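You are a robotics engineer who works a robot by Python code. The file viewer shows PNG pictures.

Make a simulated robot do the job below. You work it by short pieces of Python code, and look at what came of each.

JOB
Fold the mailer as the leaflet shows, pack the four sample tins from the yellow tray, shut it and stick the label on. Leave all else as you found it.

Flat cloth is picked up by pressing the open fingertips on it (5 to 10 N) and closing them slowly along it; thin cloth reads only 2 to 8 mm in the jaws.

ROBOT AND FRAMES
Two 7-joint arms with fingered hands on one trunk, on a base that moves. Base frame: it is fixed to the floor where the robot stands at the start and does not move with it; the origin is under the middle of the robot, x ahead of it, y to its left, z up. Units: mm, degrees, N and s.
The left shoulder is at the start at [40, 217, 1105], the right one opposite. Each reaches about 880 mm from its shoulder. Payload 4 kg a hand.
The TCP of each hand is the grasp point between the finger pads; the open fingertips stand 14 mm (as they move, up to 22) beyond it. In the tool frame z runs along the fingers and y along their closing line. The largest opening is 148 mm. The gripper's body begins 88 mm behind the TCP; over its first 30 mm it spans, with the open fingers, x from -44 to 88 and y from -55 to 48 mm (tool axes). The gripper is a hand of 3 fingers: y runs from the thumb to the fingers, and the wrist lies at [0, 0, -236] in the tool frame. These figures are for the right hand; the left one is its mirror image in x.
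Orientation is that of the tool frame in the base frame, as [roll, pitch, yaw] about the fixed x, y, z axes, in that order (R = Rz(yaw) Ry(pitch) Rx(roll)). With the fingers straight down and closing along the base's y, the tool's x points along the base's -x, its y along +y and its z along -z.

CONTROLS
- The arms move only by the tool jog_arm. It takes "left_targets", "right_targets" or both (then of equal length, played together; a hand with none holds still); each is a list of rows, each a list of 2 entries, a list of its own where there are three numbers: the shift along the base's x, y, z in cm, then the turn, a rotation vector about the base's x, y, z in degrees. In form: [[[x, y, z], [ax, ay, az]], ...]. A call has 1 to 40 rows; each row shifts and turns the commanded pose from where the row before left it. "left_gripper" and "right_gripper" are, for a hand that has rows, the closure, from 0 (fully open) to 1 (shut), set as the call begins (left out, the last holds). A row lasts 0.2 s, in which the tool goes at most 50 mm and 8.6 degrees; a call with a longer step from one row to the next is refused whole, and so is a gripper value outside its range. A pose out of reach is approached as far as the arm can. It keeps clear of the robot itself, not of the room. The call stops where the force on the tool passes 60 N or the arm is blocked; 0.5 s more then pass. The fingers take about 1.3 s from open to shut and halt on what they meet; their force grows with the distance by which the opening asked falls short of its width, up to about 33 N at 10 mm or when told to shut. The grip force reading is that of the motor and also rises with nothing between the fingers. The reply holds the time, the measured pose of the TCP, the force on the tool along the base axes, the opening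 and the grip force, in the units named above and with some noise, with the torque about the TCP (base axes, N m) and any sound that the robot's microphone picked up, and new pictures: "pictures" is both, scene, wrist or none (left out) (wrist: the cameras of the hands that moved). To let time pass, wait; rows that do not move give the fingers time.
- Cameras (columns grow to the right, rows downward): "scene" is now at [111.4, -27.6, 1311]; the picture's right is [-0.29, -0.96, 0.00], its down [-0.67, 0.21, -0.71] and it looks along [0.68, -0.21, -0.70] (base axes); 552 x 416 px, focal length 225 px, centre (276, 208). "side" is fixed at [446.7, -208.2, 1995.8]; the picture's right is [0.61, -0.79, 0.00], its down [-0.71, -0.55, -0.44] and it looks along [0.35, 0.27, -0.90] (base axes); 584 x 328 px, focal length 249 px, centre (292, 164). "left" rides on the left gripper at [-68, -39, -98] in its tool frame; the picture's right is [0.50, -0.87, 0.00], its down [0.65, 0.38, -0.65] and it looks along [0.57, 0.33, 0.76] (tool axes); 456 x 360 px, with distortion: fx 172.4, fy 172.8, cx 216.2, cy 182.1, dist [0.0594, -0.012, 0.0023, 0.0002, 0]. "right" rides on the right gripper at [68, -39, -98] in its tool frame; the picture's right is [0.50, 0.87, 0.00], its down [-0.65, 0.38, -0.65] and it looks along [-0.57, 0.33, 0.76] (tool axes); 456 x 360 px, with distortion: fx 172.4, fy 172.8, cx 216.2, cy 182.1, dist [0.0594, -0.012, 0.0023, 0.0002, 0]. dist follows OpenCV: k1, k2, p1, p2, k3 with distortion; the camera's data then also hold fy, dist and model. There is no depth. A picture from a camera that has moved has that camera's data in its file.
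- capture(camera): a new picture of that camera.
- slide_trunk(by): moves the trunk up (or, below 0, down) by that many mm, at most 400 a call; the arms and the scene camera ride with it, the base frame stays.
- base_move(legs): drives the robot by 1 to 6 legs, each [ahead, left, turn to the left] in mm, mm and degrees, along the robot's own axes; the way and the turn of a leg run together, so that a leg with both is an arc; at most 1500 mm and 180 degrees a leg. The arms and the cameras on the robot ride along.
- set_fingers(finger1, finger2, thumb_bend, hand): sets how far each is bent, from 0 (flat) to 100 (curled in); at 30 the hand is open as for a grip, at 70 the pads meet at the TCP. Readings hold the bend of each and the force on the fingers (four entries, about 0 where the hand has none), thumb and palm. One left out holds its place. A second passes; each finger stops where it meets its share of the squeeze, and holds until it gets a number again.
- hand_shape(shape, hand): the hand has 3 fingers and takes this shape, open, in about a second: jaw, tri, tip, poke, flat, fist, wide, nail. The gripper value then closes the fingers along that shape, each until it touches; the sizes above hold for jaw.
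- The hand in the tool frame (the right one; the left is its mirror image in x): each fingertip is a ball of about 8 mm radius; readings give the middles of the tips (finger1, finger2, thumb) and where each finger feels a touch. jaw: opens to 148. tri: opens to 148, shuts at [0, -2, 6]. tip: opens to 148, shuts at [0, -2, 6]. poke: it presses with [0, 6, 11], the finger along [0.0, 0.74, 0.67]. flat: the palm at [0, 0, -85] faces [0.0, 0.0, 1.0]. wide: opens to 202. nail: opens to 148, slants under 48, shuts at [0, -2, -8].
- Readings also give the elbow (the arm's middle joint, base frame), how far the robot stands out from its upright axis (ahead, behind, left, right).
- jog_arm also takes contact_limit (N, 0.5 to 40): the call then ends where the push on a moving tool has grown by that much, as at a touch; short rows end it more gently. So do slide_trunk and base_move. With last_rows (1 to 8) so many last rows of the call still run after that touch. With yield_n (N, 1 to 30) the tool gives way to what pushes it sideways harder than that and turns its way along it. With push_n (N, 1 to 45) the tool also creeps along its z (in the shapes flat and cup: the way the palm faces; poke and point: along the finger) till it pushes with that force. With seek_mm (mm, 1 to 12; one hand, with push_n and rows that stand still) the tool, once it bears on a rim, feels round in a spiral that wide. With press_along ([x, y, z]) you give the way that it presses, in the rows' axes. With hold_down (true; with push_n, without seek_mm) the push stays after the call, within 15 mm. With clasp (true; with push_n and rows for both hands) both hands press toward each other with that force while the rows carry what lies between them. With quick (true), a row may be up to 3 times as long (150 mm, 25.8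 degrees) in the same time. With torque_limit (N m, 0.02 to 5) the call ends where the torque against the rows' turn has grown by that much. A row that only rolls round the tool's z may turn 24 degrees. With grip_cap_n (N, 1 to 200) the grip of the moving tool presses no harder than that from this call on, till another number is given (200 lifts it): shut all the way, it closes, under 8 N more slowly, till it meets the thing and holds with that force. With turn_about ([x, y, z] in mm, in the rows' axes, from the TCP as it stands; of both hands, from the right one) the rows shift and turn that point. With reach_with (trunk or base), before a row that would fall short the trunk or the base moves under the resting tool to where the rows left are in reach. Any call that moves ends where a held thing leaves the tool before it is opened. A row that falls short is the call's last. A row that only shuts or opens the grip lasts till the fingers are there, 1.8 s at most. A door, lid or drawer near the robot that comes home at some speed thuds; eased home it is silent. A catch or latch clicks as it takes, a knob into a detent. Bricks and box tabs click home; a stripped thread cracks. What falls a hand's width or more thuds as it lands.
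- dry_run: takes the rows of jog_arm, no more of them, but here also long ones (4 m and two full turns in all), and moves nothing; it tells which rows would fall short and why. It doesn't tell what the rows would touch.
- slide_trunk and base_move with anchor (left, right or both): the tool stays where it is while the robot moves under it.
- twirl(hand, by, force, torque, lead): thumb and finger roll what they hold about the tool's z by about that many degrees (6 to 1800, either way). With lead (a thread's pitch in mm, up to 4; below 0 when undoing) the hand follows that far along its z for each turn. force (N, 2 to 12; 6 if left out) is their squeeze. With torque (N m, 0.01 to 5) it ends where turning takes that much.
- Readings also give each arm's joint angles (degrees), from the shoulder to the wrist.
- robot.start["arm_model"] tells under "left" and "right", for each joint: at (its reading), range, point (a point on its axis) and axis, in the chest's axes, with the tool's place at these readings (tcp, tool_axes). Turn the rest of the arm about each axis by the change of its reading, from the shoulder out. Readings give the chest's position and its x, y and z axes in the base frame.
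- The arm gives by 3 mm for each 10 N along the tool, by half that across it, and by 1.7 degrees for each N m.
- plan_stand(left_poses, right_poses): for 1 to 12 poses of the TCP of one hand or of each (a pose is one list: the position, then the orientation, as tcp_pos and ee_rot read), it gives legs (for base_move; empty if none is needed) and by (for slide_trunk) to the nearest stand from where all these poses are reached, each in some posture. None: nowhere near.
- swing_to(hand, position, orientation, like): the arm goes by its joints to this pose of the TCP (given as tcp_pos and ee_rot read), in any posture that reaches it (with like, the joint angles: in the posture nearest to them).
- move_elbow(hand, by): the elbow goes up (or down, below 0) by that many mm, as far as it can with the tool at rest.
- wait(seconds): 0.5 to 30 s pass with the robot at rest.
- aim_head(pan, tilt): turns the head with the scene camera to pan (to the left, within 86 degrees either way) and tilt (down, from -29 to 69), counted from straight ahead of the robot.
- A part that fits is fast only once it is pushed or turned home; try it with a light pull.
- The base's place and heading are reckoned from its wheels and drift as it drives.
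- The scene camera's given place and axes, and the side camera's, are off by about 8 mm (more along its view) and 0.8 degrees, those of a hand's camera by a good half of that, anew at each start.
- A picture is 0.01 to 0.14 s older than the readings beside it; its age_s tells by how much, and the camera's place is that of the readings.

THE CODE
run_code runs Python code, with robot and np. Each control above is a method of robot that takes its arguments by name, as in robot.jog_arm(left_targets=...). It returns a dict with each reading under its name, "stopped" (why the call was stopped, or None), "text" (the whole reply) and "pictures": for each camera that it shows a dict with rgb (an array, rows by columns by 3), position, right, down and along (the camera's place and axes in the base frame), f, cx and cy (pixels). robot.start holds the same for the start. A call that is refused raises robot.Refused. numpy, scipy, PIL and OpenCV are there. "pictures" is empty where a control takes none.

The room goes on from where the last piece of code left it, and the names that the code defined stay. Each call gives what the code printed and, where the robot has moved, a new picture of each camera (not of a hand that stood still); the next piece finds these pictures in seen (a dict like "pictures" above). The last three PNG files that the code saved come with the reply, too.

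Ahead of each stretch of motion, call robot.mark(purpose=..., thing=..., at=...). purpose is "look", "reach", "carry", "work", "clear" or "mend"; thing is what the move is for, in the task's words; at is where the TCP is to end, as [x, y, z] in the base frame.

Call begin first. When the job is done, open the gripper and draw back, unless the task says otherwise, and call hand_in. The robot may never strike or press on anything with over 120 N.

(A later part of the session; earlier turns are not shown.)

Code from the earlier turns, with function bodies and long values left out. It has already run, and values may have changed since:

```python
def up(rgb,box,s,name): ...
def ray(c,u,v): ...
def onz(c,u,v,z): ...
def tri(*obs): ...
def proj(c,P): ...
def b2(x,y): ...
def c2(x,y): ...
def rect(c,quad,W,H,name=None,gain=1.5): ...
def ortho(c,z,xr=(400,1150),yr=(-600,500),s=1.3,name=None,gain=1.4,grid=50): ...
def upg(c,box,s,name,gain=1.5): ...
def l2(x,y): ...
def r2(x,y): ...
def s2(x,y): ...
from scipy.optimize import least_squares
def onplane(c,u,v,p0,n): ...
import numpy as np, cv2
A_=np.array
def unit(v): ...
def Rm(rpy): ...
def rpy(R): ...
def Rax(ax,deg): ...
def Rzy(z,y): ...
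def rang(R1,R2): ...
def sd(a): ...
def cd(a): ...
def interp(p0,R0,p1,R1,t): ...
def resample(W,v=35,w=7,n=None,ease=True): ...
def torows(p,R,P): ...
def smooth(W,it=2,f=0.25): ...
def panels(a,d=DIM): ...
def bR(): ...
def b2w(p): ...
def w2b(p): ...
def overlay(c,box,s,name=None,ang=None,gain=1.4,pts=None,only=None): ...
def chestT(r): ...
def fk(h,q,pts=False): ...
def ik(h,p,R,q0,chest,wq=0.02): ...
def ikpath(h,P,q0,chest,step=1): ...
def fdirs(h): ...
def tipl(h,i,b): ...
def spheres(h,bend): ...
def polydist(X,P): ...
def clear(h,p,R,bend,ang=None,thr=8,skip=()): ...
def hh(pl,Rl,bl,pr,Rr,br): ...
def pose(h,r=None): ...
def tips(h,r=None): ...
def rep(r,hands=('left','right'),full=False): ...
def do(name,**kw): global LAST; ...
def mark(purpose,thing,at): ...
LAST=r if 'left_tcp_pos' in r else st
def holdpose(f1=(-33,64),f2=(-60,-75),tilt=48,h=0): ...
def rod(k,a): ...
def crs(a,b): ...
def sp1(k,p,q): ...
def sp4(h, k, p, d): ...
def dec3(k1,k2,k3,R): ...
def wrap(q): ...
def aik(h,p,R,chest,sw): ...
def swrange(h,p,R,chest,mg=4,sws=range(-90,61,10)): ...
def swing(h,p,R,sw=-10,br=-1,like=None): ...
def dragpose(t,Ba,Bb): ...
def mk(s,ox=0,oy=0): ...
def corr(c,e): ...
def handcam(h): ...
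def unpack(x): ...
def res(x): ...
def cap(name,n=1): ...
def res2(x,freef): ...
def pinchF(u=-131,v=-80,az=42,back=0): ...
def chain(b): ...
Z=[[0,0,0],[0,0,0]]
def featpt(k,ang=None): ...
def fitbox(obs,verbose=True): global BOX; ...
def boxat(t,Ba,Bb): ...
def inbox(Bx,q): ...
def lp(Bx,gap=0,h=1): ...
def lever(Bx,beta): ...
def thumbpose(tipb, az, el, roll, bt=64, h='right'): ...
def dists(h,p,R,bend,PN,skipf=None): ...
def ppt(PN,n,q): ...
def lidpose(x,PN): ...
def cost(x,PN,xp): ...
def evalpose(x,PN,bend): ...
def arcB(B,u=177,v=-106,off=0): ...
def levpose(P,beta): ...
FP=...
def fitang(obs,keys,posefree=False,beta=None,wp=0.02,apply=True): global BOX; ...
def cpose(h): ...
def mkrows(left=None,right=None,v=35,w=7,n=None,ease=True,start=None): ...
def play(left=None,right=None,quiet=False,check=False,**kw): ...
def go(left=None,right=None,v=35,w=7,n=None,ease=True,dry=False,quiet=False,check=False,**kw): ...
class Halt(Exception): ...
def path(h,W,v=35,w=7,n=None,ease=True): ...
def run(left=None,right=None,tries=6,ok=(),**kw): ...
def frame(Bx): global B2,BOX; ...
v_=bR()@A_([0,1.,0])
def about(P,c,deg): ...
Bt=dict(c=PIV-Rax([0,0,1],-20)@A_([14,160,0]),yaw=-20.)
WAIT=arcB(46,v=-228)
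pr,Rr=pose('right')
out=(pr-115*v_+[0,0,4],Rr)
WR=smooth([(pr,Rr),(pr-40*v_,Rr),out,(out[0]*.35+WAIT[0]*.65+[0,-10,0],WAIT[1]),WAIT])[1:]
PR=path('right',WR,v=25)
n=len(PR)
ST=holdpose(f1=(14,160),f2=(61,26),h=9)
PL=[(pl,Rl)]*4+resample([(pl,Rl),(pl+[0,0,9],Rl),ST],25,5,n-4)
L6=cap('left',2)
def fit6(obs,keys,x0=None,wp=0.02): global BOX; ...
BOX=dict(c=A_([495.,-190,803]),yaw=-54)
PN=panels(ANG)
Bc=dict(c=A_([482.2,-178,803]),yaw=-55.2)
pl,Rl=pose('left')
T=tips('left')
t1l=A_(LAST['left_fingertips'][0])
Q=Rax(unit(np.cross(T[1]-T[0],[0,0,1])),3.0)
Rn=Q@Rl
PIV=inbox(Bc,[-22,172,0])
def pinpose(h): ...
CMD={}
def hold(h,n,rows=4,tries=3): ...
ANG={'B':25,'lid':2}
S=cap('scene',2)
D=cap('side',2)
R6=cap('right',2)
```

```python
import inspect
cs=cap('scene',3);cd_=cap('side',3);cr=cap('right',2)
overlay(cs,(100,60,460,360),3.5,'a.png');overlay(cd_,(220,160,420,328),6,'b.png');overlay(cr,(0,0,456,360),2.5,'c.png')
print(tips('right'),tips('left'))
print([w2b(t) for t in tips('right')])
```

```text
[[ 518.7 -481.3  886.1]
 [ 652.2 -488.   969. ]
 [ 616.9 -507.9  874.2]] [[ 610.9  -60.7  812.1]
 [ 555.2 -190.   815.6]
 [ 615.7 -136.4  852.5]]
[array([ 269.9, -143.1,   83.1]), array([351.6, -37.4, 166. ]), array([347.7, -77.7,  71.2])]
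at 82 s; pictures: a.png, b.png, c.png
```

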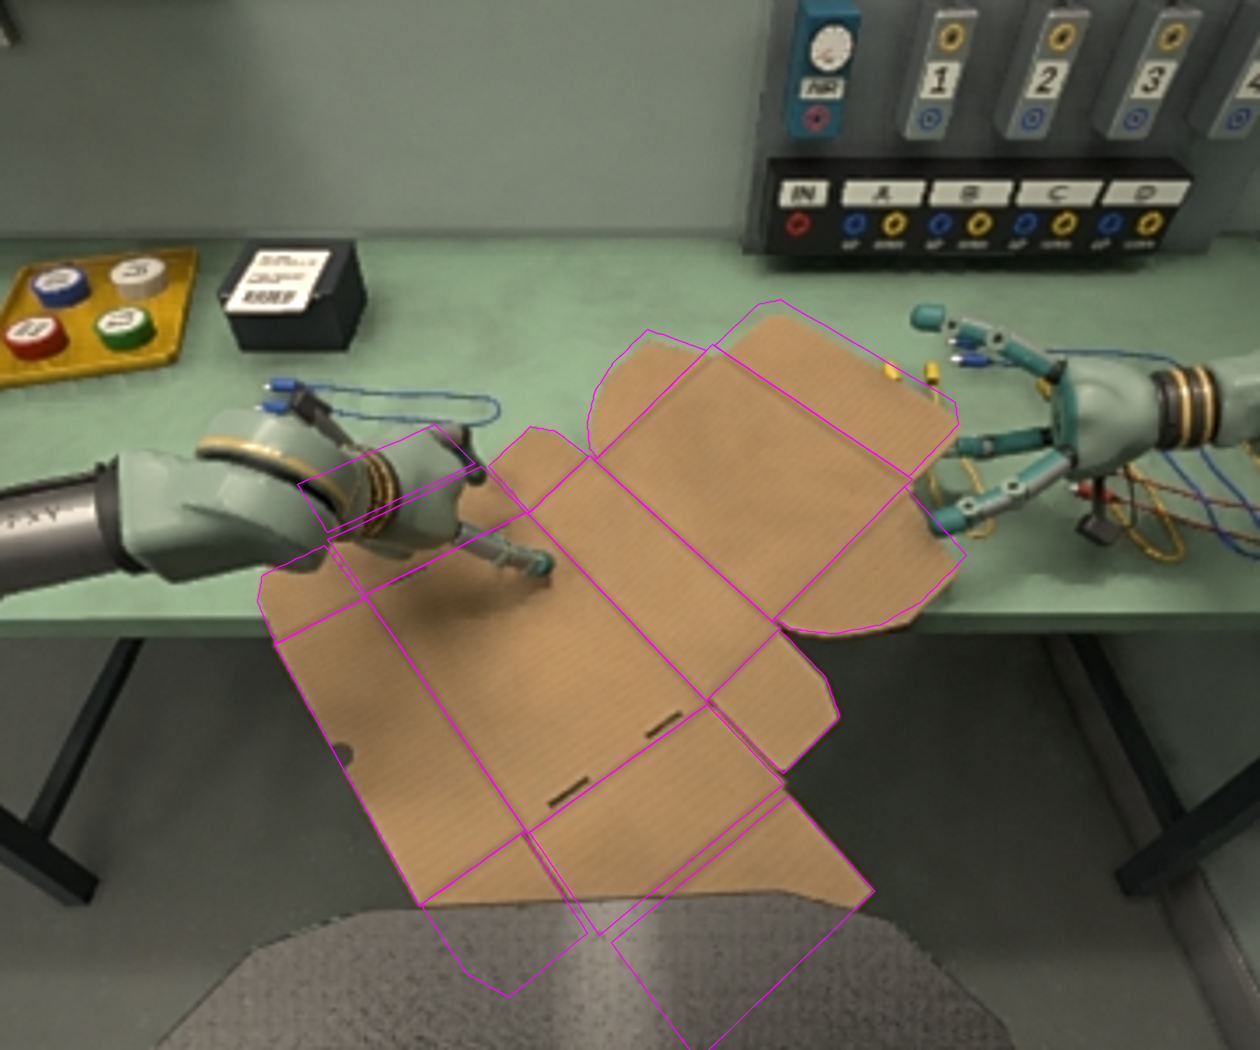

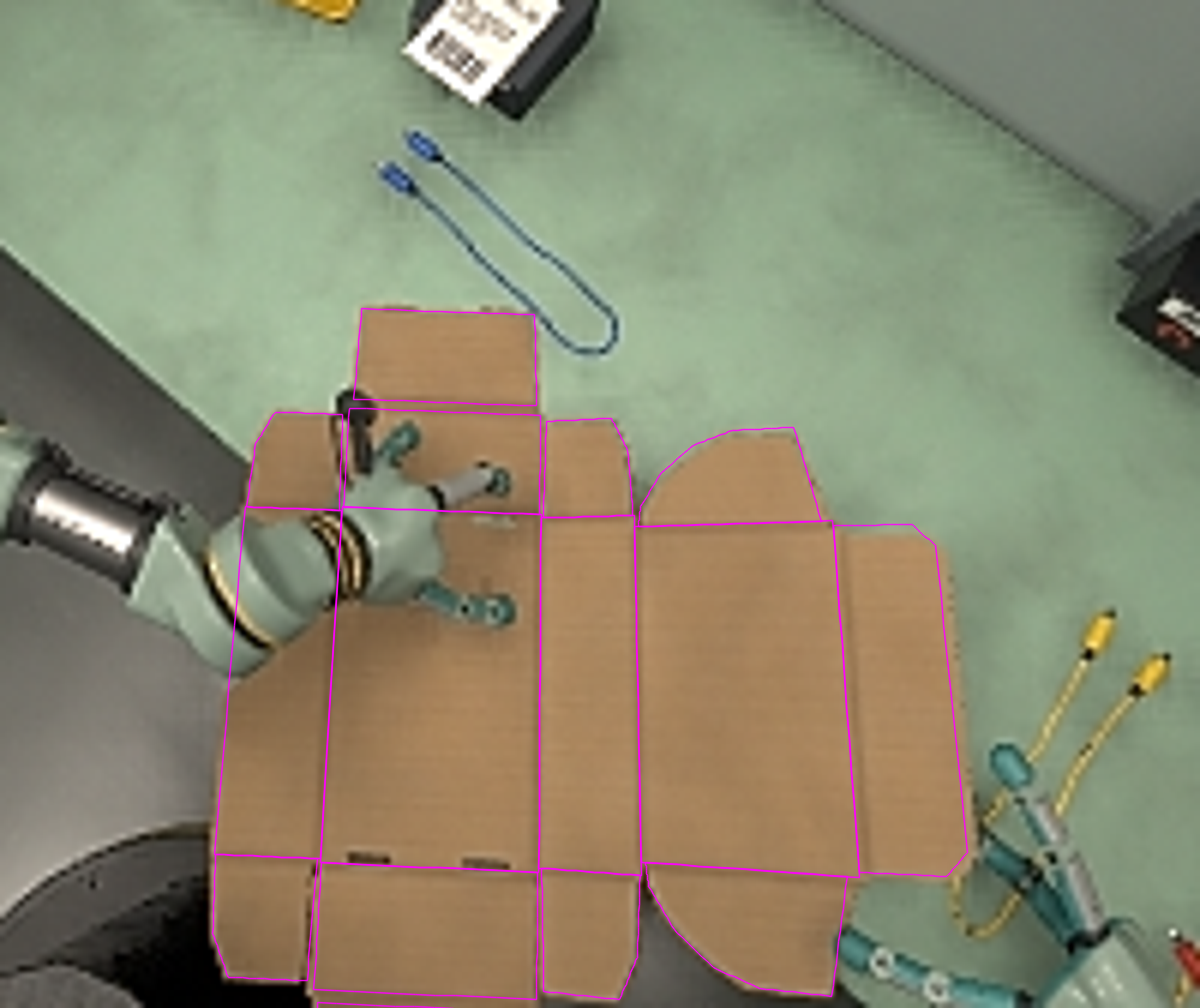

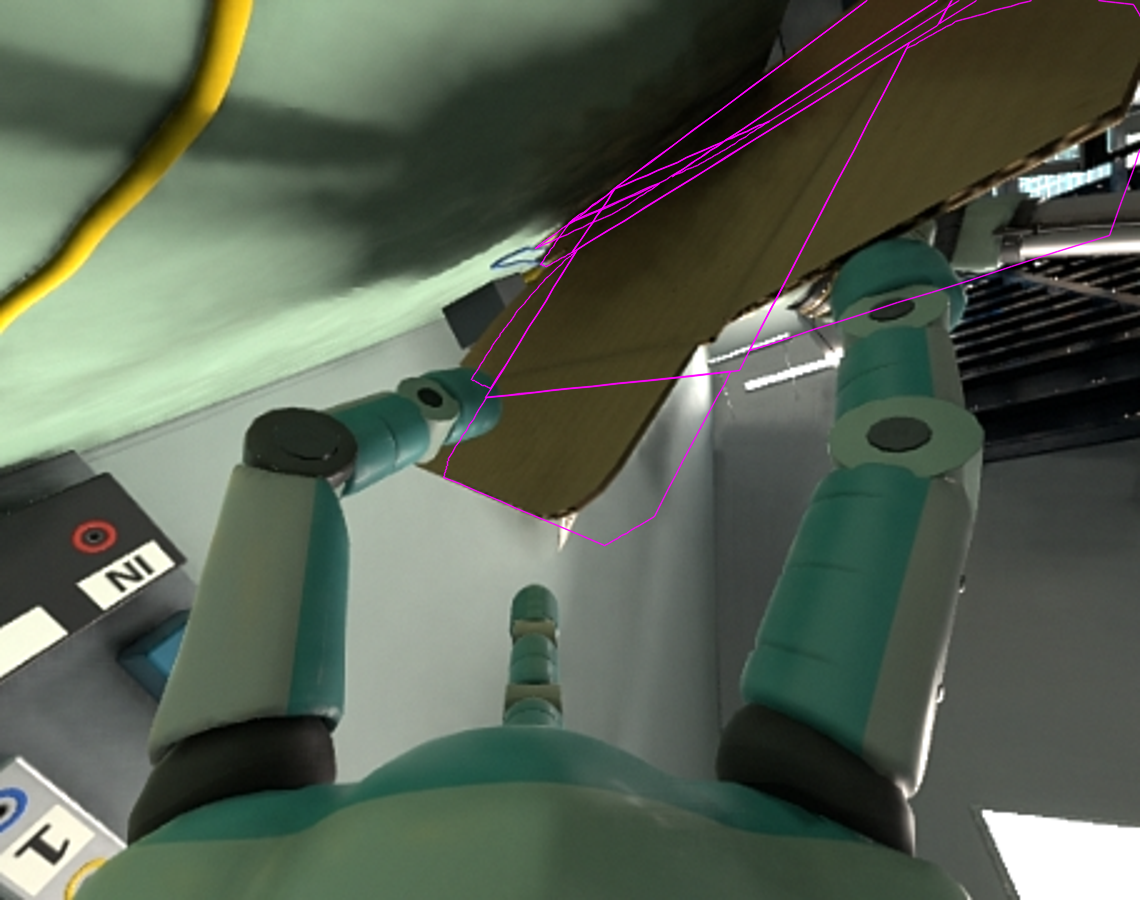

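```python
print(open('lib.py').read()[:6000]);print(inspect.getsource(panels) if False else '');print({k:v.round(1).tolist() for k,v in panels({}).items() if k[0]!='_'})
```

```text
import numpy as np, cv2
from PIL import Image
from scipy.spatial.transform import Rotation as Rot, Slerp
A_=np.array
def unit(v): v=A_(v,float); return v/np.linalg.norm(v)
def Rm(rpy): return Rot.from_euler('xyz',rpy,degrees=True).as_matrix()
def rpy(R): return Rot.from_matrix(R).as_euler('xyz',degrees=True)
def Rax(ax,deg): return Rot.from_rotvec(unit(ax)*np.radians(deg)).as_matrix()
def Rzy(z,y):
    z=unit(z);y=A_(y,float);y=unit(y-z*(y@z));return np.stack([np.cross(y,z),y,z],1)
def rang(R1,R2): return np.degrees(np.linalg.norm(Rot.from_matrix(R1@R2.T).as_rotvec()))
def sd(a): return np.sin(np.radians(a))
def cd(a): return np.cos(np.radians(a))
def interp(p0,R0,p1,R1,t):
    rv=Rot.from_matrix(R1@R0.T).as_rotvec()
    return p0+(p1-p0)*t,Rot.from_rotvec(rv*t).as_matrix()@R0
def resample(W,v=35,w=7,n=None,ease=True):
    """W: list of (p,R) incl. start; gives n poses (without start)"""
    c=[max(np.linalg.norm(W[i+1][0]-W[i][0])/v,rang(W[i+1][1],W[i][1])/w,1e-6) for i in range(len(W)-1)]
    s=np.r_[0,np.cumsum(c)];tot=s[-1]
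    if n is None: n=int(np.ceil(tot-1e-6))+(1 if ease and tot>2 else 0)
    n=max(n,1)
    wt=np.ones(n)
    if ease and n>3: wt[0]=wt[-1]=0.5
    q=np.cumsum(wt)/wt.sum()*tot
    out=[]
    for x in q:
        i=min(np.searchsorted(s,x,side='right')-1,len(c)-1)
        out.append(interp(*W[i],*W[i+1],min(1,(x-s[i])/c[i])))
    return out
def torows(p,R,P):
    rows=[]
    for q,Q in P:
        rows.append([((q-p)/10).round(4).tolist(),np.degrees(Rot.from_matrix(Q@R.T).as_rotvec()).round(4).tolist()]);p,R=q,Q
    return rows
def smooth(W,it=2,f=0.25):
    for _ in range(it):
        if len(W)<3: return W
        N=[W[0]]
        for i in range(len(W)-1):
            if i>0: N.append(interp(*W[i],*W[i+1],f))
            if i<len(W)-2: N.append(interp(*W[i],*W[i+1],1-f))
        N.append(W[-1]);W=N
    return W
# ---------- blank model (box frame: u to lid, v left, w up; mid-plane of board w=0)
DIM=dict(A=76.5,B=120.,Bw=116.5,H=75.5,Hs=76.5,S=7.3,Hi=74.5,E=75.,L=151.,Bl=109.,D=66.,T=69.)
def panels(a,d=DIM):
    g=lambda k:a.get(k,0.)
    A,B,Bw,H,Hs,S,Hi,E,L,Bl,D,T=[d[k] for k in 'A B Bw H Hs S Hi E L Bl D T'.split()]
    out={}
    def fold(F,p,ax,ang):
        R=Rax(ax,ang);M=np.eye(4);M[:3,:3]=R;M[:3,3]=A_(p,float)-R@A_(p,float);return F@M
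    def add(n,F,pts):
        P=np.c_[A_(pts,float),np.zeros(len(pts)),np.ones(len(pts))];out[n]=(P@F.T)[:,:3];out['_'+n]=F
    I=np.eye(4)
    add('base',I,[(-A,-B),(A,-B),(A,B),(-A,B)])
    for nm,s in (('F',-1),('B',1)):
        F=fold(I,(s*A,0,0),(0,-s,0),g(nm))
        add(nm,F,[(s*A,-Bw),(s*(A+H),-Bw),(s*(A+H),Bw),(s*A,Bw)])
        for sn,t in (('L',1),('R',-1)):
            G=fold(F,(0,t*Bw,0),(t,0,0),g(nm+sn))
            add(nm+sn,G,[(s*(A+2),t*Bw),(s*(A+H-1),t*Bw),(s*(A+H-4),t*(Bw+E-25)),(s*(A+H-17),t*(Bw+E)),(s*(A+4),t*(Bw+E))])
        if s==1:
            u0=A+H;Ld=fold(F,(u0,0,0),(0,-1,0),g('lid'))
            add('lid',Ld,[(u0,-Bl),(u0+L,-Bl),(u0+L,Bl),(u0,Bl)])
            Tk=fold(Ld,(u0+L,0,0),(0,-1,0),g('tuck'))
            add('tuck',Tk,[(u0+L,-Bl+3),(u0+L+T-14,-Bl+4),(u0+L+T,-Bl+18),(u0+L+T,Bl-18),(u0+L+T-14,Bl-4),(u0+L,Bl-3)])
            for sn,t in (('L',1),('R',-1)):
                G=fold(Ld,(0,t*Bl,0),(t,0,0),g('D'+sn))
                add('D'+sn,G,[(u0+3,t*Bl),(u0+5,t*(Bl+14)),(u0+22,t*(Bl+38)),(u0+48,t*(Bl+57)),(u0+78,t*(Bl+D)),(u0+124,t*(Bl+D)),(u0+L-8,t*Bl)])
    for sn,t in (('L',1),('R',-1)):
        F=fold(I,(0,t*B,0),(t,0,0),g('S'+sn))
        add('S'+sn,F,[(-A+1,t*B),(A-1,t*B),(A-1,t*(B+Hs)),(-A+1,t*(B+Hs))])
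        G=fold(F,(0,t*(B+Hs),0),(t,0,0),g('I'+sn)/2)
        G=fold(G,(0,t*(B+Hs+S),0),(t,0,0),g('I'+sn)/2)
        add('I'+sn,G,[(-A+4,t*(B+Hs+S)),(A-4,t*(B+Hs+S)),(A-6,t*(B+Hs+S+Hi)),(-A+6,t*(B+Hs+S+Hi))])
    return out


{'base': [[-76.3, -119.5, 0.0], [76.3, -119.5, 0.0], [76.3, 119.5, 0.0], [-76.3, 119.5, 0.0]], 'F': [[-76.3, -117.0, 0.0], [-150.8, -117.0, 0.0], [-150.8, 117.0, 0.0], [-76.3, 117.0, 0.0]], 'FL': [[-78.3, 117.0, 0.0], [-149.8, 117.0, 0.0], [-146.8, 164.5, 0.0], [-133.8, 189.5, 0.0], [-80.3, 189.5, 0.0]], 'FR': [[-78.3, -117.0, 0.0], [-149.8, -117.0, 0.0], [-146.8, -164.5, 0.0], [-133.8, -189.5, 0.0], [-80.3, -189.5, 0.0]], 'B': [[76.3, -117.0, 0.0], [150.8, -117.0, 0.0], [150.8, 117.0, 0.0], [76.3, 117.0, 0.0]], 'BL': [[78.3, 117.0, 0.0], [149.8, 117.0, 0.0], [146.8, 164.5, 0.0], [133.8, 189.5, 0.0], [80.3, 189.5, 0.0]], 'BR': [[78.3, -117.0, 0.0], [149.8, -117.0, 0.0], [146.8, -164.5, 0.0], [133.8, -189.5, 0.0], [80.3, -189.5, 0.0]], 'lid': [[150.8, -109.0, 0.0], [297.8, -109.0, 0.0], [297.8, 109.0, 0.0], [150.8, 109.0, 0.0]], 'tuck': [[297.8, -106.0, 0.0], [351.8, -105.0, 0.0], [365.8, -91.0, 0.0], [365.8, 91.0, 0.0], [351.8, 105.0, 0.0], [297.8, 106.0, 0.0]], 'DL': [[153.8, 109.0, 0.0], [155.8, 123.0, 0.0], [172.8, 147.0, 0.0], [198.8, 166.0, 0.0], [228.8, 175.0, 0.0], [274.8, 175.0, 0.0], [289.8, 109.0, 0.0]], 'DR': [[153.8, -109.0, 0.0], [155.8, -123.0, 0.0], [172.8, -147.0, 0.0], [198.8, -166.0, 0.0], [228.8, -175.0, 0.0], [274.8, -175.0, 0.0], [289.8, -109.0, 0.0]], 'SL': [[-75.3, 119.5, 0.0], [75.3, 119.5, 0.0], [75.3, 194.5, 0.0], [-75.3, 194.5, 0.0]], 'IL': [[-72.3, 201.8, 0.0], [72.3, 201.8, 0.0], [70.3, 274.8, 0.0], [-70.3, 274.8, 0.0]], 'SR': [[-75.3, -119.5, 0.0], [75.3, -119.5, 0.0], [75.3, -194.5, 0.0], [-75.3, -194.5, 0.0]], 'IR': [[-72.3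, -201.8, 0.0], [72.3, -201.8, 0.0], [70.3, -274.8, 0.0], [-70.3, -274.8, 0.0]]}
at 82 s; pictures: none, as the robot has not moved
```

```python
p,R=cpose('right')
d=bR()@(A_([cd(22),0,sd(22)])*24+A_([0,-10,10.]))
for B in (22,30,38):
    print(B,clear('right',p+d,R,(22,22,62),{'B':B},thr=15))
mark('reach','mailer lid',p+d)
r=run(right=path('right',[(p+d,R)],v=14),check=True)
print(r.get('left_still pressing with'))
cs=cap('scene',3);cd_=cap('side',3);cr=cap('right',2)
overlay(cs,(130,80,430,330),4,'a.png');overlay(cd_,(240,180,400,328),7,'b.png');overlay(cr,(0,0,456,360),2.5,'c.png')
```

```text
22 {}
30 {}
38 {}
t 82.9 stopped: None
  right p [612.5, -527.5, 910.2] rot [112.0, 31.4, 177.4] F [0.2, -0.4, -0.9] T [-0.01, -0.01, 0.03] w 88.6 gf 0.0 bend [22.0, 22.0, 63.0] ff [0.0, 0.0, 0.1, 0.0, 0.0, 0.1]
    q [54.1, 48.5, -36.9, 56.9, -82.8, 99.2, 35.2] elbow [279.4, -695.2, 975.4] tips(box) [[292.5, -151.3, 101.5], [374.1, -45.6, 184.4], [370.3, -85.9, 89.6]]
  >> left_still pressing with: 7
  >> left_touch: [[-73.2, 43.9, 12.6], -, -]
  >> right joints allow a turn about the tool's z of: [140.0, -200.0]
   cmd-meas right [-1.6 -0.8  0.6] 0.0
7
at 83 s; pictures: scene, right, side, a.png, b.png, c.png
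```

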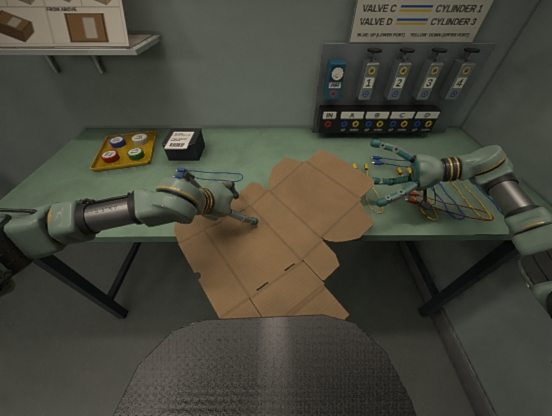

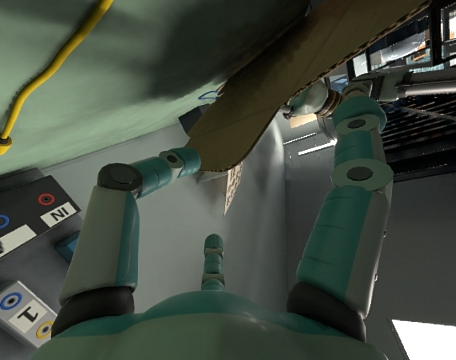

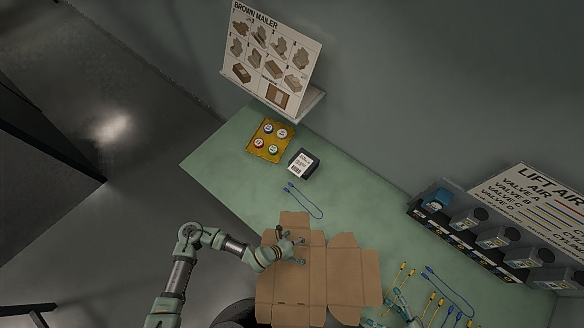

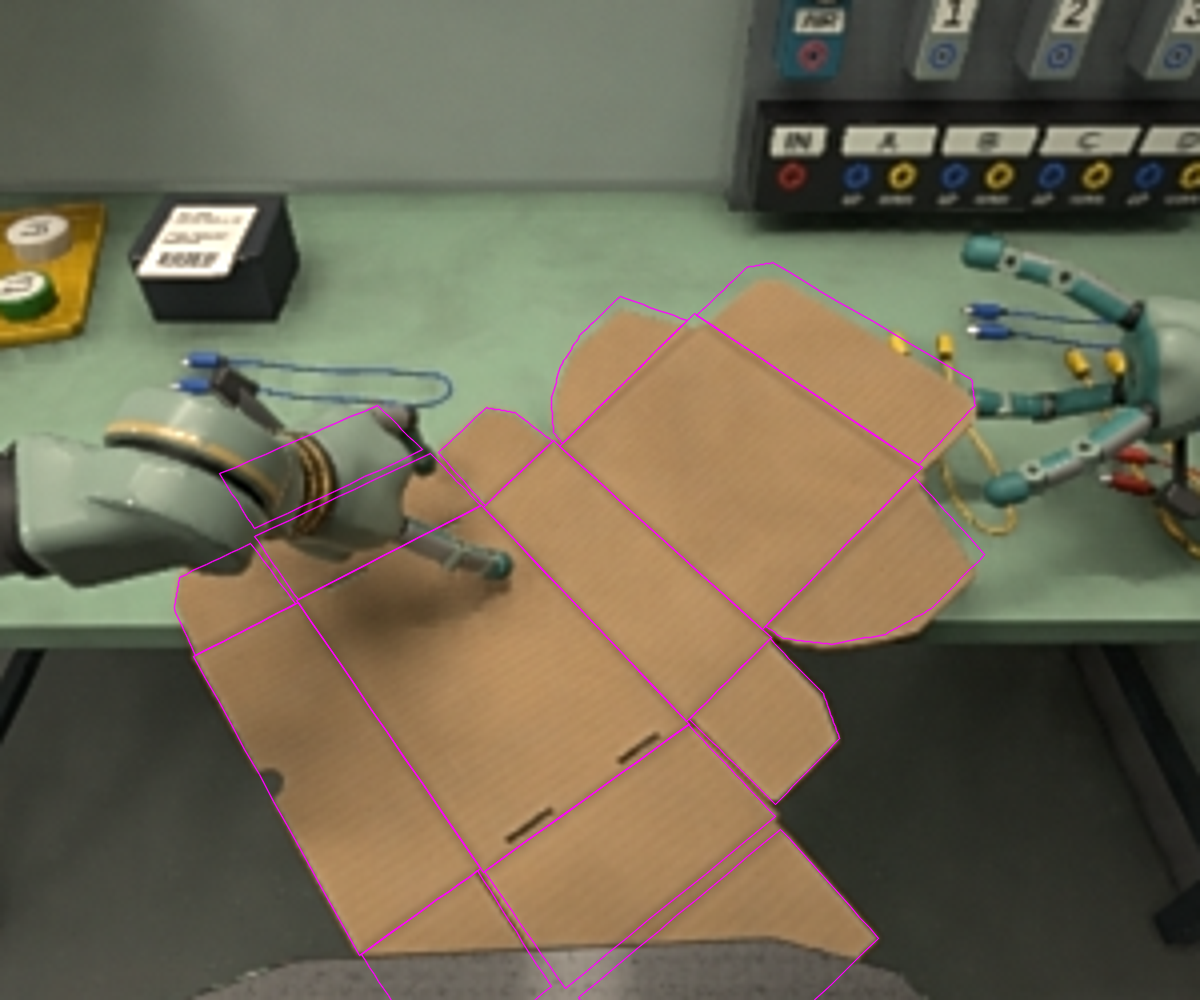

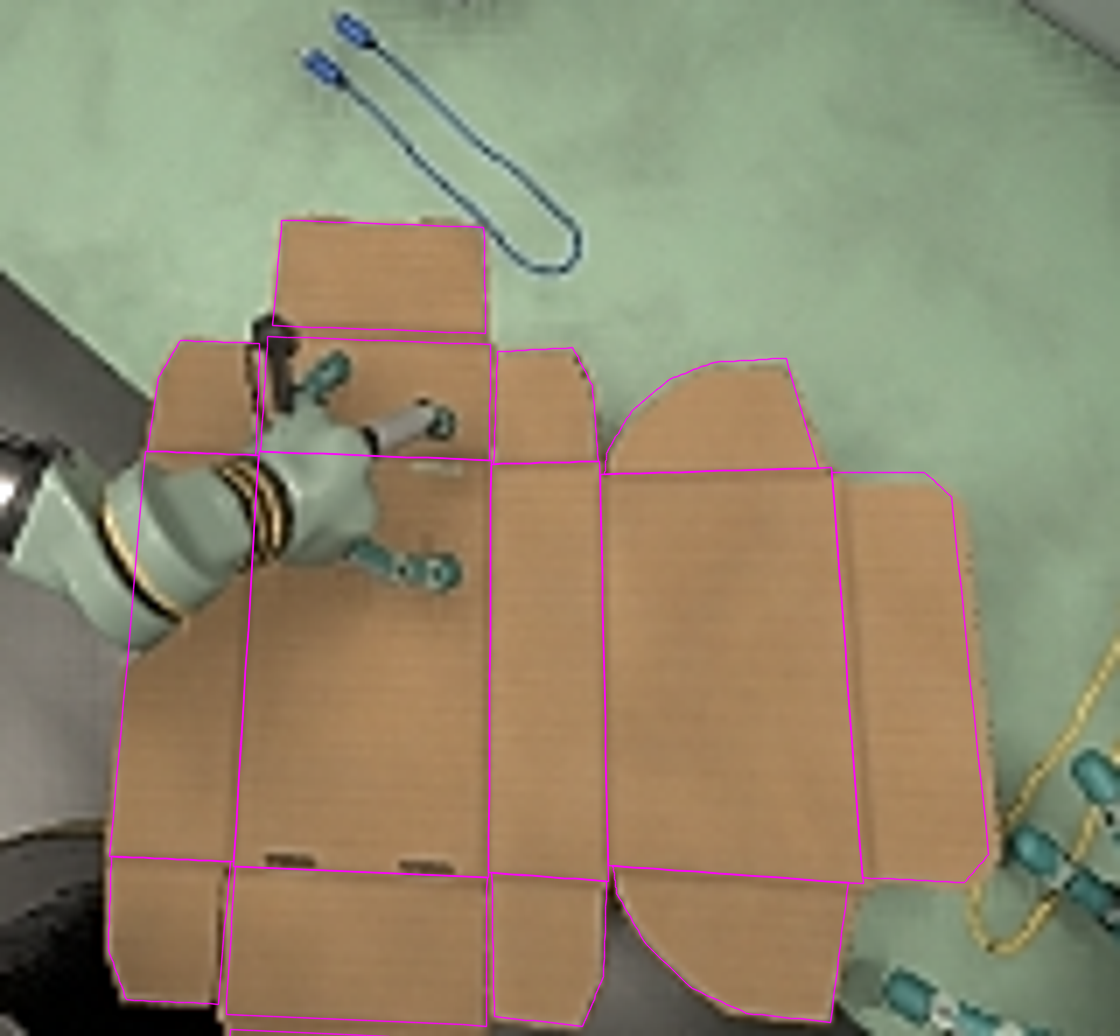

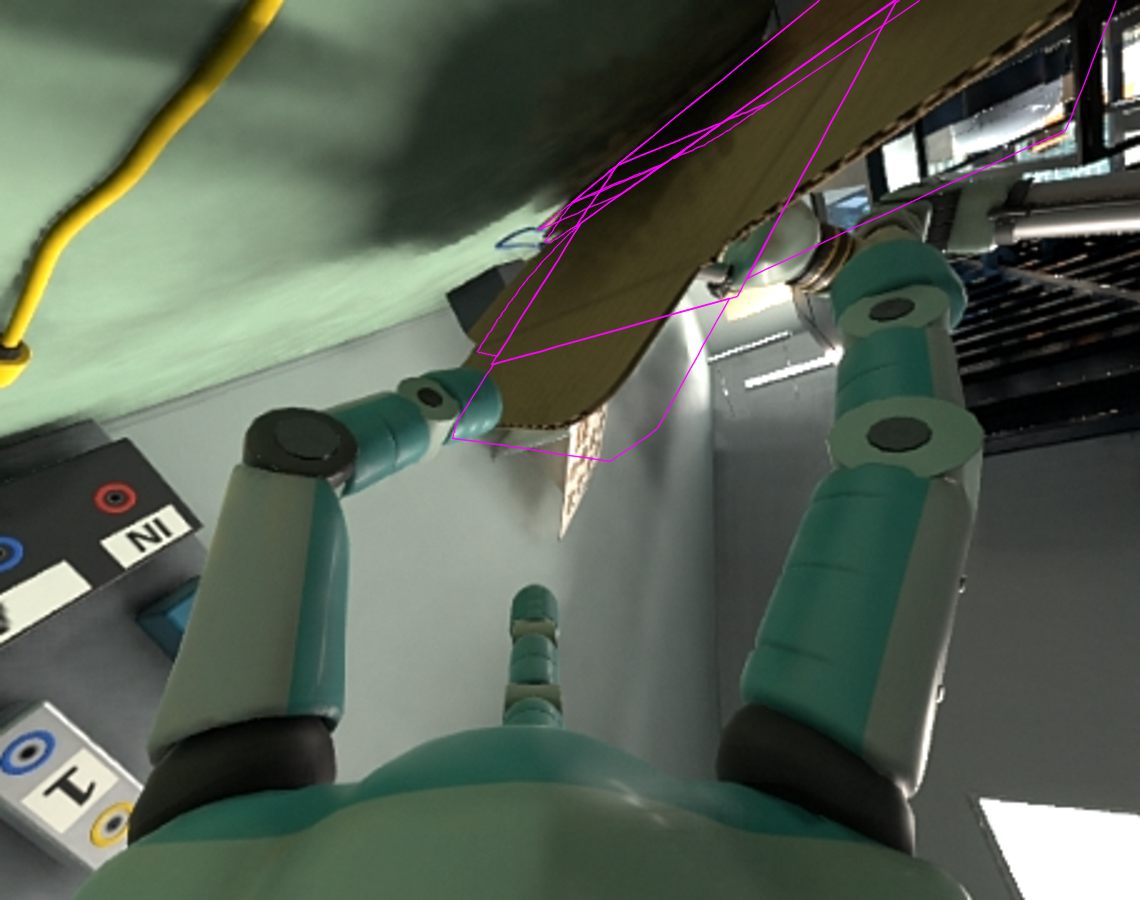

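```python
ms=mk(4,130,80);md=mk(7,240,180);mr=mk(2.5,0,0)
ANG.update({'B':22,'lid':0,'DR':-5})
overlay(cs,(250,130,400,260),8,'a.png',ang=False);overlay(cd_,(300,220,400,328),10,'b.png',ang=False);overlay(cr,(150,0,400,200),5,'c.png',gain=2.2)
```

```text
at 83 s; pictures: a.png, b.png, c.png
```

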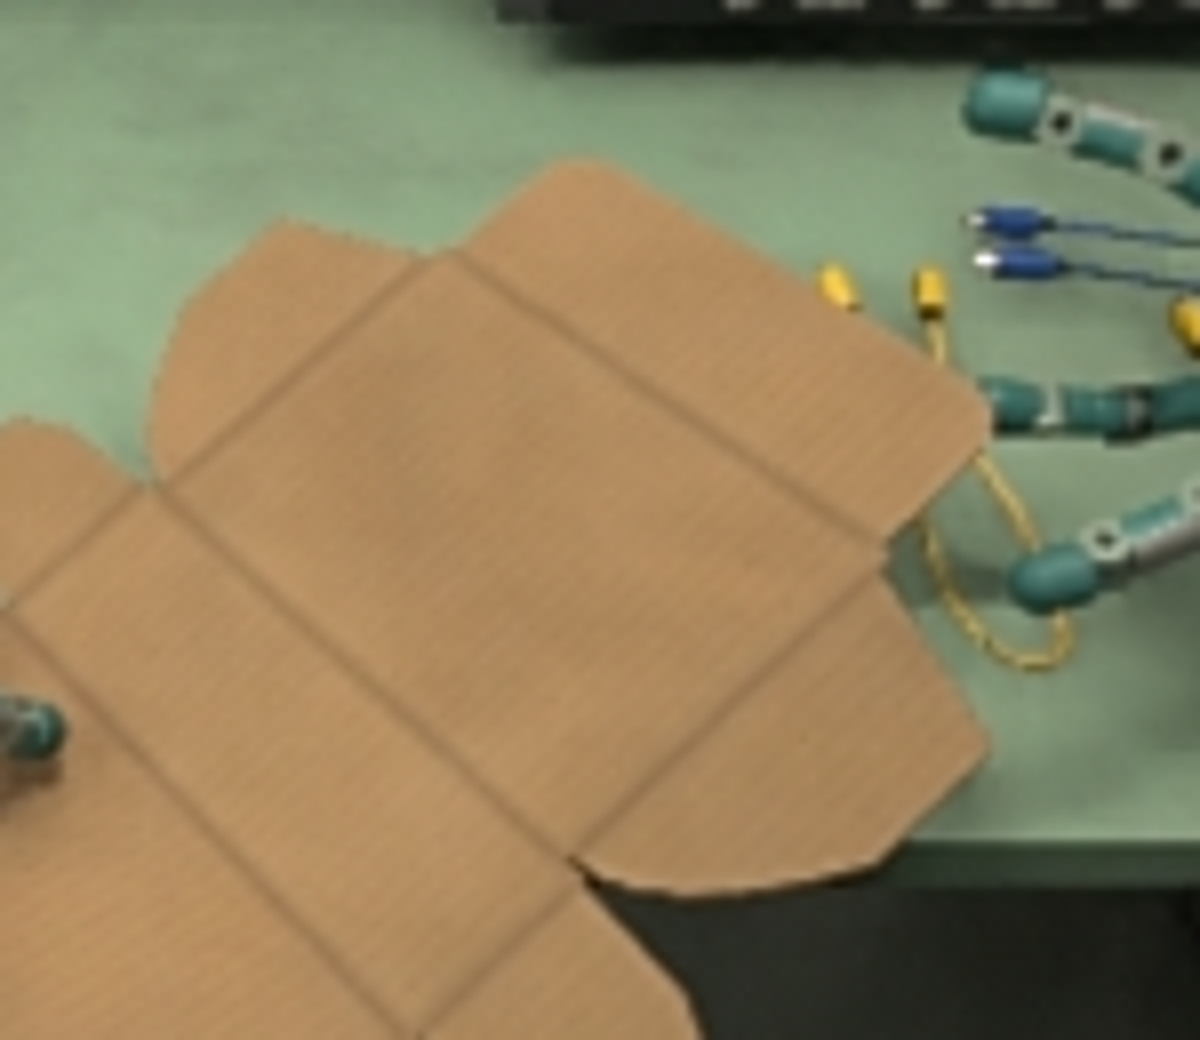

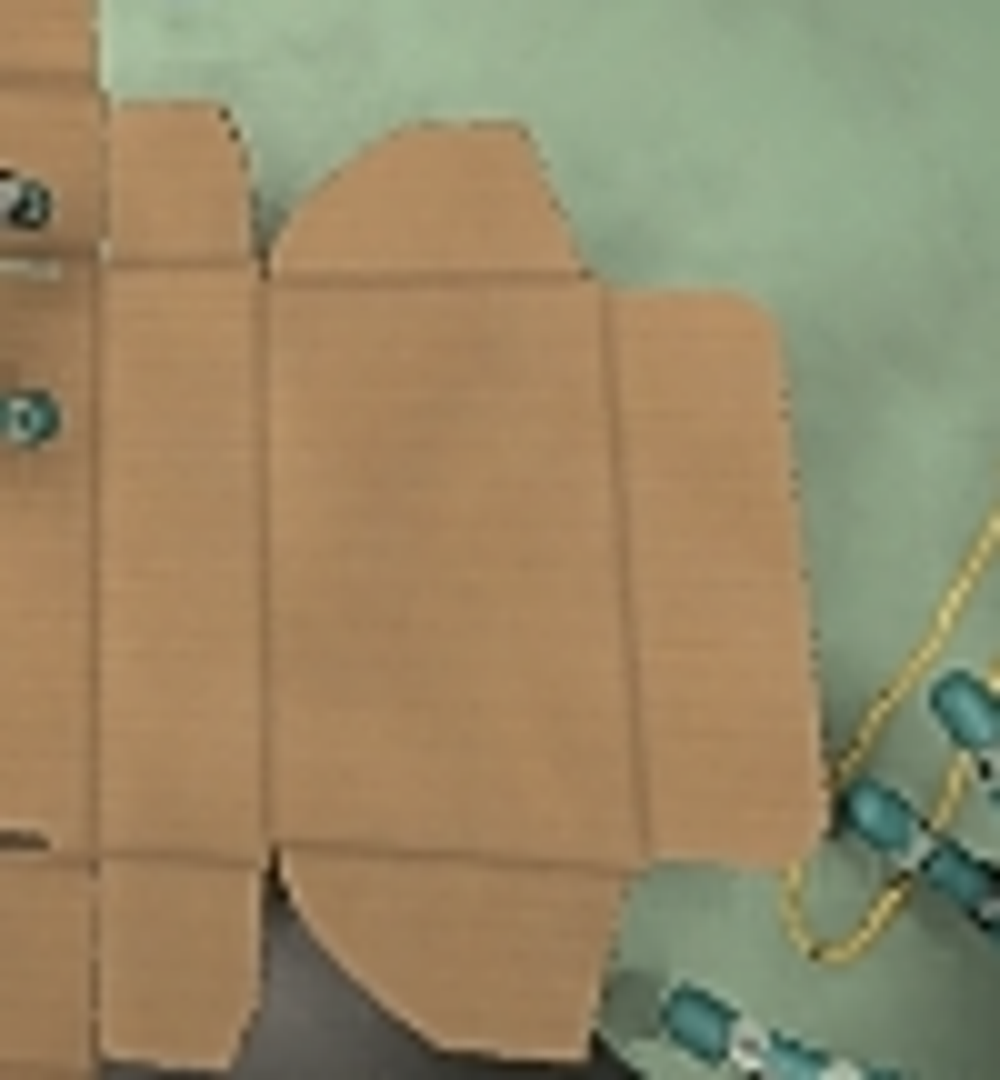

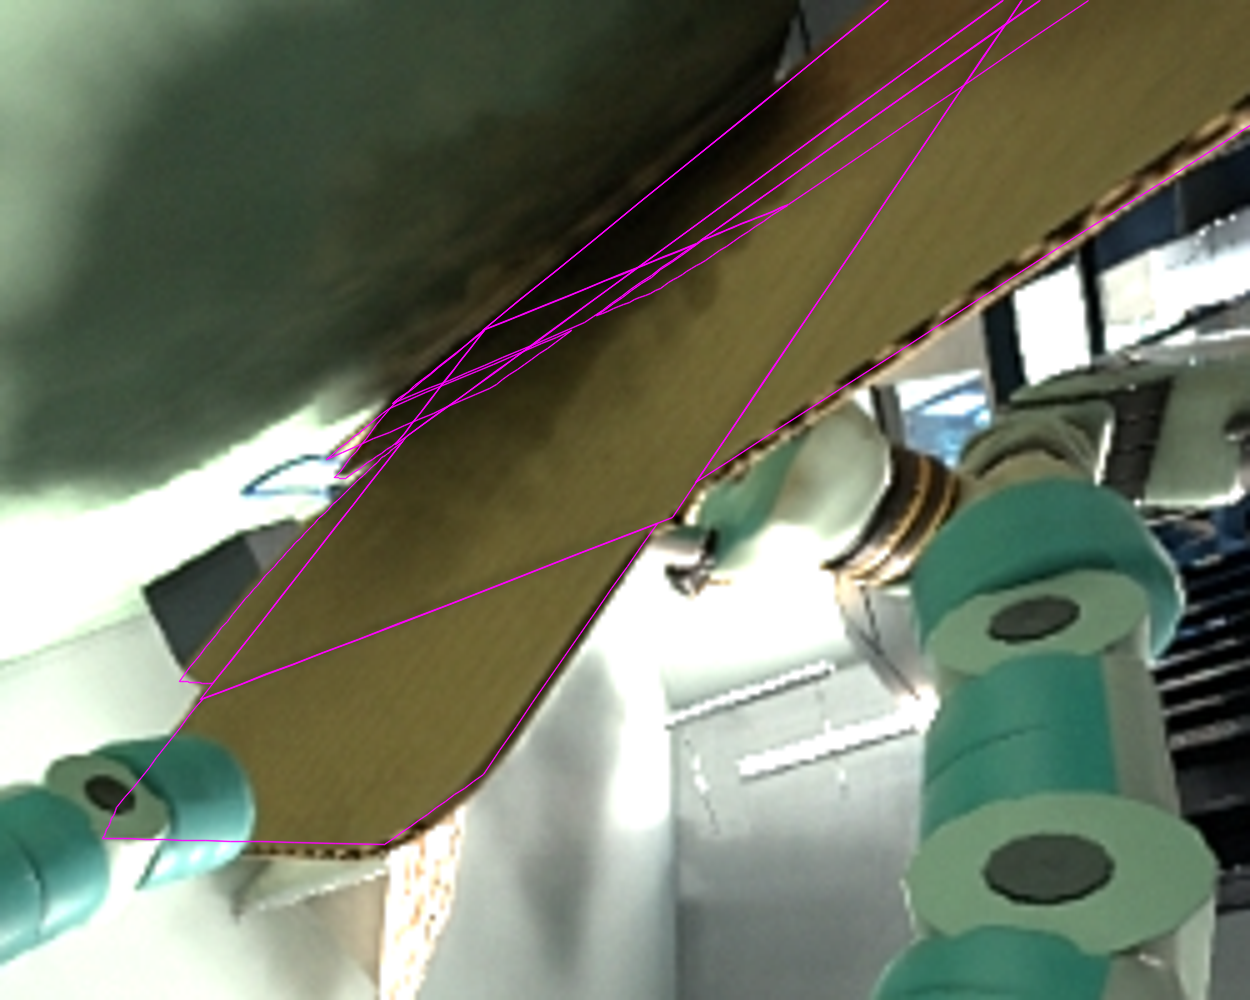

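```python
def chk(h,P,bend,ang=None,thr=8,skip=(),sub=2,quiet=False):
    o={};Q=[P[0]]
    for a,b in zip(P[:-1],P[1:]): Q+=[interp(*a,*b,(k+1)/sub) for k in range(sub)]
    for i,(p,R) in enumerate(Q):
        bd=bend(i/max(1,len(Q)-1)) if callable(bend) else bend
        for k,v in clear(h,p,R,bd,ang,thr,skip).items():
            if v<o.get(k,(99,))[0]: o[k]=(v,round(i/sub,1))
    o=dict(sorted(o.items(),key=lambda x:x[1][0]))
    if not quiet: print('  chk',h,len(P),o)
    return o
PN=panels(ANG)
def lidpose(u,v,n,az,el,ro,bt=62): return thumbpose(ppt(PN,'lid',[u,v,n]),az,el,ro,bt)
G=lidpose(185,-104,-14,98,24,-21)
W=[lidpose(350,-108,-27,120,20,-22),lidpose(290,-124,-24,104,21,-22),lidpose(230,-118,-18,99,23,-21),G]
P=resample(smooth([cpose('right')]+W),30,7)
chk('right',P,(22,22,62),thr=12)
print(robot.dry_run(right_targets=torows(*cpose('right'),P))['text'])
print(G[0],rpy(G[1]),clear('right',*G,(66,66,66),thr=8))
for a in (0,12,25,37):
    for lag in (0,0.3):
        p,R=about([G],PIV,a)[0] if False else (PIV+Rax([0,0,1],a)@(G[0]-PIV),Rax([0,0,1],a*(1-lag))@G[1])
        print(a,lag,p.round(),swrange('right',p,R,chestT(LAST)))
```

```text
chk right 10 {'DR:f2.0': (-2.5, 9.0), 'DR:f2.2': (3.6, 9.0), 'DR:f2.1': (3.8, 9.0), 'lid:f2.2': (4.7, 9.0), 'lid:tip2': (5.0, 9.0), 'DR:tip2': (5.9, 8.5)}
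every row is in reach
right fingertips at the last pose, as now bent (base frame): [[440.0, -310.0, 867.0], [557.0, -403.0, 919.0], [499.0, -389.0, 835.0]]
[ 494.8 -381.4  854.7] [115.5  19.1 141.7] {'lid:tip0': 7.8, 'lid:tip1': 6.8, 'lid:f2.2': -2.0, 'lid:tip2': -2.3, 'DR:f2.0': -4.0, 'DR:f2.1': -0.7, 'DR:f2.2': -2.1, 'DR:tip2': -0.4}
0 0 [ 495. -381.  855.] + 5#######755##333  - #############333 [9, 42, -13, 132, -144, 62, 140] [12, 50, -22, 132, 63, -53, -1]
0 0.3 [ 495. -381.  855.] + 5#######755##333  - #############333 [9, 42, -13, 132, -144, 62, 140] [12, 50, -22, 132, 63, -53, -1]
12 0 [ 564. -399.  855.] + #############333  - ###########57333 [28, 49, -28, 108, -108, 52, 115] [24, 43, -18, 108, 99, -63, -35]
12 0.3 [ 564. -399.  855.] + #############333  - #############333 [26, 49, -28, 111, -115, 50, 123] [26, 49, -28, 111, 92, -50, -30]
25 0 [ 641. -400.  855.] + ##############33  - ##########55##33 [54, 46, -55, 76, -74, 60, 76] [49, 42, -42, 76, 131, -67, -65]
25 0.3 [ 641. -400.  855.] + ##############33  - ##########55##33 [51, 48, -52, 84, -81, 49, 92] [44, 44, -40, 84, 119, -58, -57]
37 0 [ 710. -387.  855.] + ................  - ................ 
37 0.3 [ 710. -387.  855.] + ###############3  - #########555###3 [65, 33, -62, 49, -69, 69, 61] [62, 31, -51, 49, 140, -74, -76]
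at 83 s; pictures: scene, side
```

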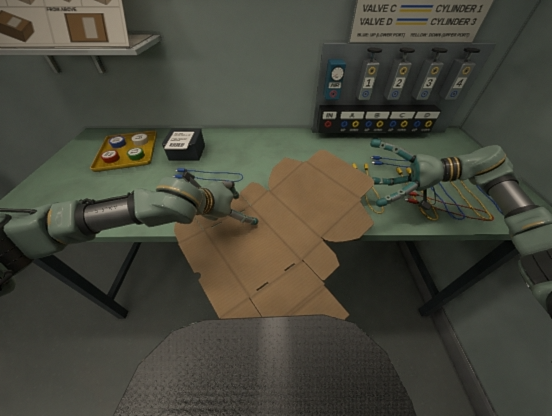

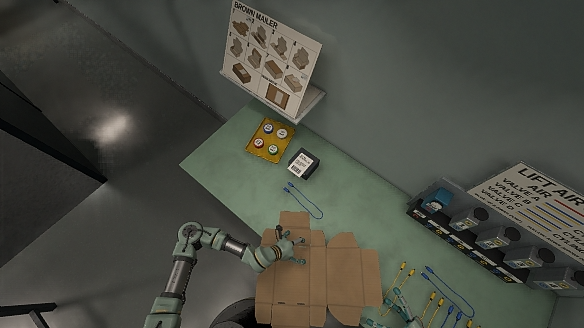

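```python
B0=dict(Bc)
def swung(a): return dict(c=PIV+Rax([0,0,1],a)@(B0['c']-PIV),yaw=B0['yaw']+a)
for el in (15,18,21):
  for u in (178,188):
    frame(B0)
    G=lidpose(u,-104,-13,100,el,-20,64)
    a_=clear('right',*G,(22,22,64),thr=8)
    tp=G[0]+G[1]@tipl('right',2,64)
    frame(swung(36));R=Rax([0,0,1],26)@G[1];p=PIV+Rax([0,0,1],36)@(tp-PIV)-R@tipl('right',2,64)
    print(el,u,a_,'\n     ',{k:v for k,v in clear('right',p,R,(66,66,66),thr=22).items() if 'table' in k or 'f2.0' in k},swrange('right',p,R,chestT(LAST))[:40])
frame(B0)
```

```text
15 178 {'lid:f2.2': 5.0, 'lid:tip2': 4.0, 'DR:f2.2': 4.8, 'DR:tip2': 4.9} 
      {'DR:f2.0': 9.5, 'table:f2.0': 12.5, 'table:f2.1': 8.4, 'table:f2.2': 18.7, 'table:cam': -5.8} + ###############3  - #######5555####3 [
15 188 {'lid:f2.2': 5.0, 'lid:tip2': 4.0, 'DR:f2.2': 4.8, 'DR:tip2': 4.9} 
      {'DR:f2.0': 6.2, 'table:f2.0': 16.2, 'table:f2.1': 12.2, 'table:cam': -2.0} + ###############3  - #######5555####3 [
18 178 {'lid:f2.2': 4.7, 'lid:tip2': 4.0, 'DR:f2.0': 6.9, 'DR:f2.1': 7.7, 'DR:f2.2': 4.5, 'DR:tip2': 4.9} 
      {'DR:f2.0': 6.6, 'table:f2.0': 16.0, 'table:f2.1': 11.3, 'table:f2.2': 20.0, 'table:cam': 0.7} + ###############3  - ########555####3 [
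18 188 {'lid:f2.2': 4.7, 'lid:tip2': 4.0, 'DR:f2.0': 4.8, 'DR:f2.1': 7.7, 'DR:f2.2': 4.5, 'DR:tip2': 4.9} 
      {'DR:f2.0': 3.0, 'table:f2.0': 19.7, 'table:f2.1': 15.0, 'table:cam': 4.4} + ###############3  - ########555####3 [
21 178 {'lid:f2.2': 4.4, 'lid:tip2': 4.0, 'DR:f2.0': 3.8, 'DR:f2.1': 6.2, 'DR:f2.2': 4.2, 'DR:tip2': 4.9} 
      {'DR:f2.0': 3.8, 'table:f2.0': 19.4, 'table:f2.1': 14.2, 'table:f2.2': 21.3, 'table:cam': 7.2} + ###############3  - ########5555###3 [
21 188 {'lid:f2.2': 4.4, 'lid:tip2': 4.0, 'DR:f2.0': 1.5, 'DR:f2.1': 6.2, 'DR:f2.2': 4.2, 'DR:tip2': 4.9} 
      {'DR:f2.0': -0.2, 'table:f2.1': 17.9, 'table:cam': 10.9} + ###############3  - ########5555###3 [
at 83 s; pictures: none, as the robot has not moved
```

```python
frame(B0)
G=lidpose(181,-105,-13,101,19,-9,62)
tp=G[0]+G[1]@tipl('right',2,62)
frame(swung(36));R=Rax([0,0,1],26)@G[1];p=PIV+Rax([0,0,1],36)@(tp-PIV)-R@tipl('right',2,62)
print(clear('right',p,R,(66,66,64),thr=22));frame(B0)
W=[lidpose(350,-108,-27,120,19,-20),lidpose(290,-124,-24,105,18,-17),lidpose(228,-118,-18,101,18,-13),G]
P=resample(smooth([cpose('right')]+W),30,7)
o=chk('right',P,(22,22,62),thr=10)
if min(v[0] for v in o.values())>1:
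    mark('reach','mailer lid',G[0])
    r=run(right=P,check=True)
    cs=cap('scene',3);cd_=cap('side',3);cr=cap('right',2)
    overlay(cs,(130,80,430,330),4,'a.png');overlay(cr,(0,0,456,360),2.5,'c.png')
```

```text
{'B:tip0': 21.5, 'BR:cam': 22.0, 'lid:f0.2': 13.9, 'lid:tip0': 11.0, 'lid:f1.1': 18.4, 'lid:f1.2': 6.3, 'lid:tip1': 4.4, 'lid:f2.1': 21.6, 'lid:f2.2': 0.8, 'lid:tip2': 0.5, 'DR:f0.2': 14.7, 'DR:tip0': 13.8, 'DR:f1.1': 16.9, 'DR:f1.2': 8.3, 'DR:tip1': 9.6, 'DR:f2.0': 4.4, 'DR:f2.1': 1.2, 'DR:f2.2': 0.3, 'DR:tip2': 1.3, 'table:f2.0': 20.0, 'table:f2.1': 14.8, 'table:cam': 19.4}
  chk right 10 {'DR:f2.0': (3.6, 9.0), 'DR:f2.2': (4.0, 9.0), 'lid:tip2': (4.0, 9.0), 'lid:f2.2': (4.4, 9.0), 'DR:tip2': (4.6, 9.0), 'DR:f2.1': (5.6, 9.0)}
t 85.4 stopped: None
  right p [494.6, -383.7, 855.4] rot [109.1, 8.8, 138.9] F [-0.7, 0.1, -0.1] T [-0.03, -0.01, 0.01] w 88.6 gf 0.6 bend [22.0, 22.0, 63.0] ff [0.0, 0.0, 0.1, 0.0, 0.3, 0.0]
    q [8.6, 49.7, -20.1, 127.9, -132.6, 42.3, 154.2] elbow [119.7, -708.4, 867.1] tips(box) [[90.3, -111.4, 82.1], [241.0, -74.2, 107.2], [179.5, -108.5, 32.0]]
  >> left_still pressing with: 7
  >> left_touch: [[-74.1, 43.6, 13.1], -, -]
  >> right joints allow a turn about the tool's z of: [70.0, -360.0]
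   cmd-meas right [-1.1  0.3 -0.2] 0.4
at 85 s; pictures: scene, right, side, a.png, c.png
```

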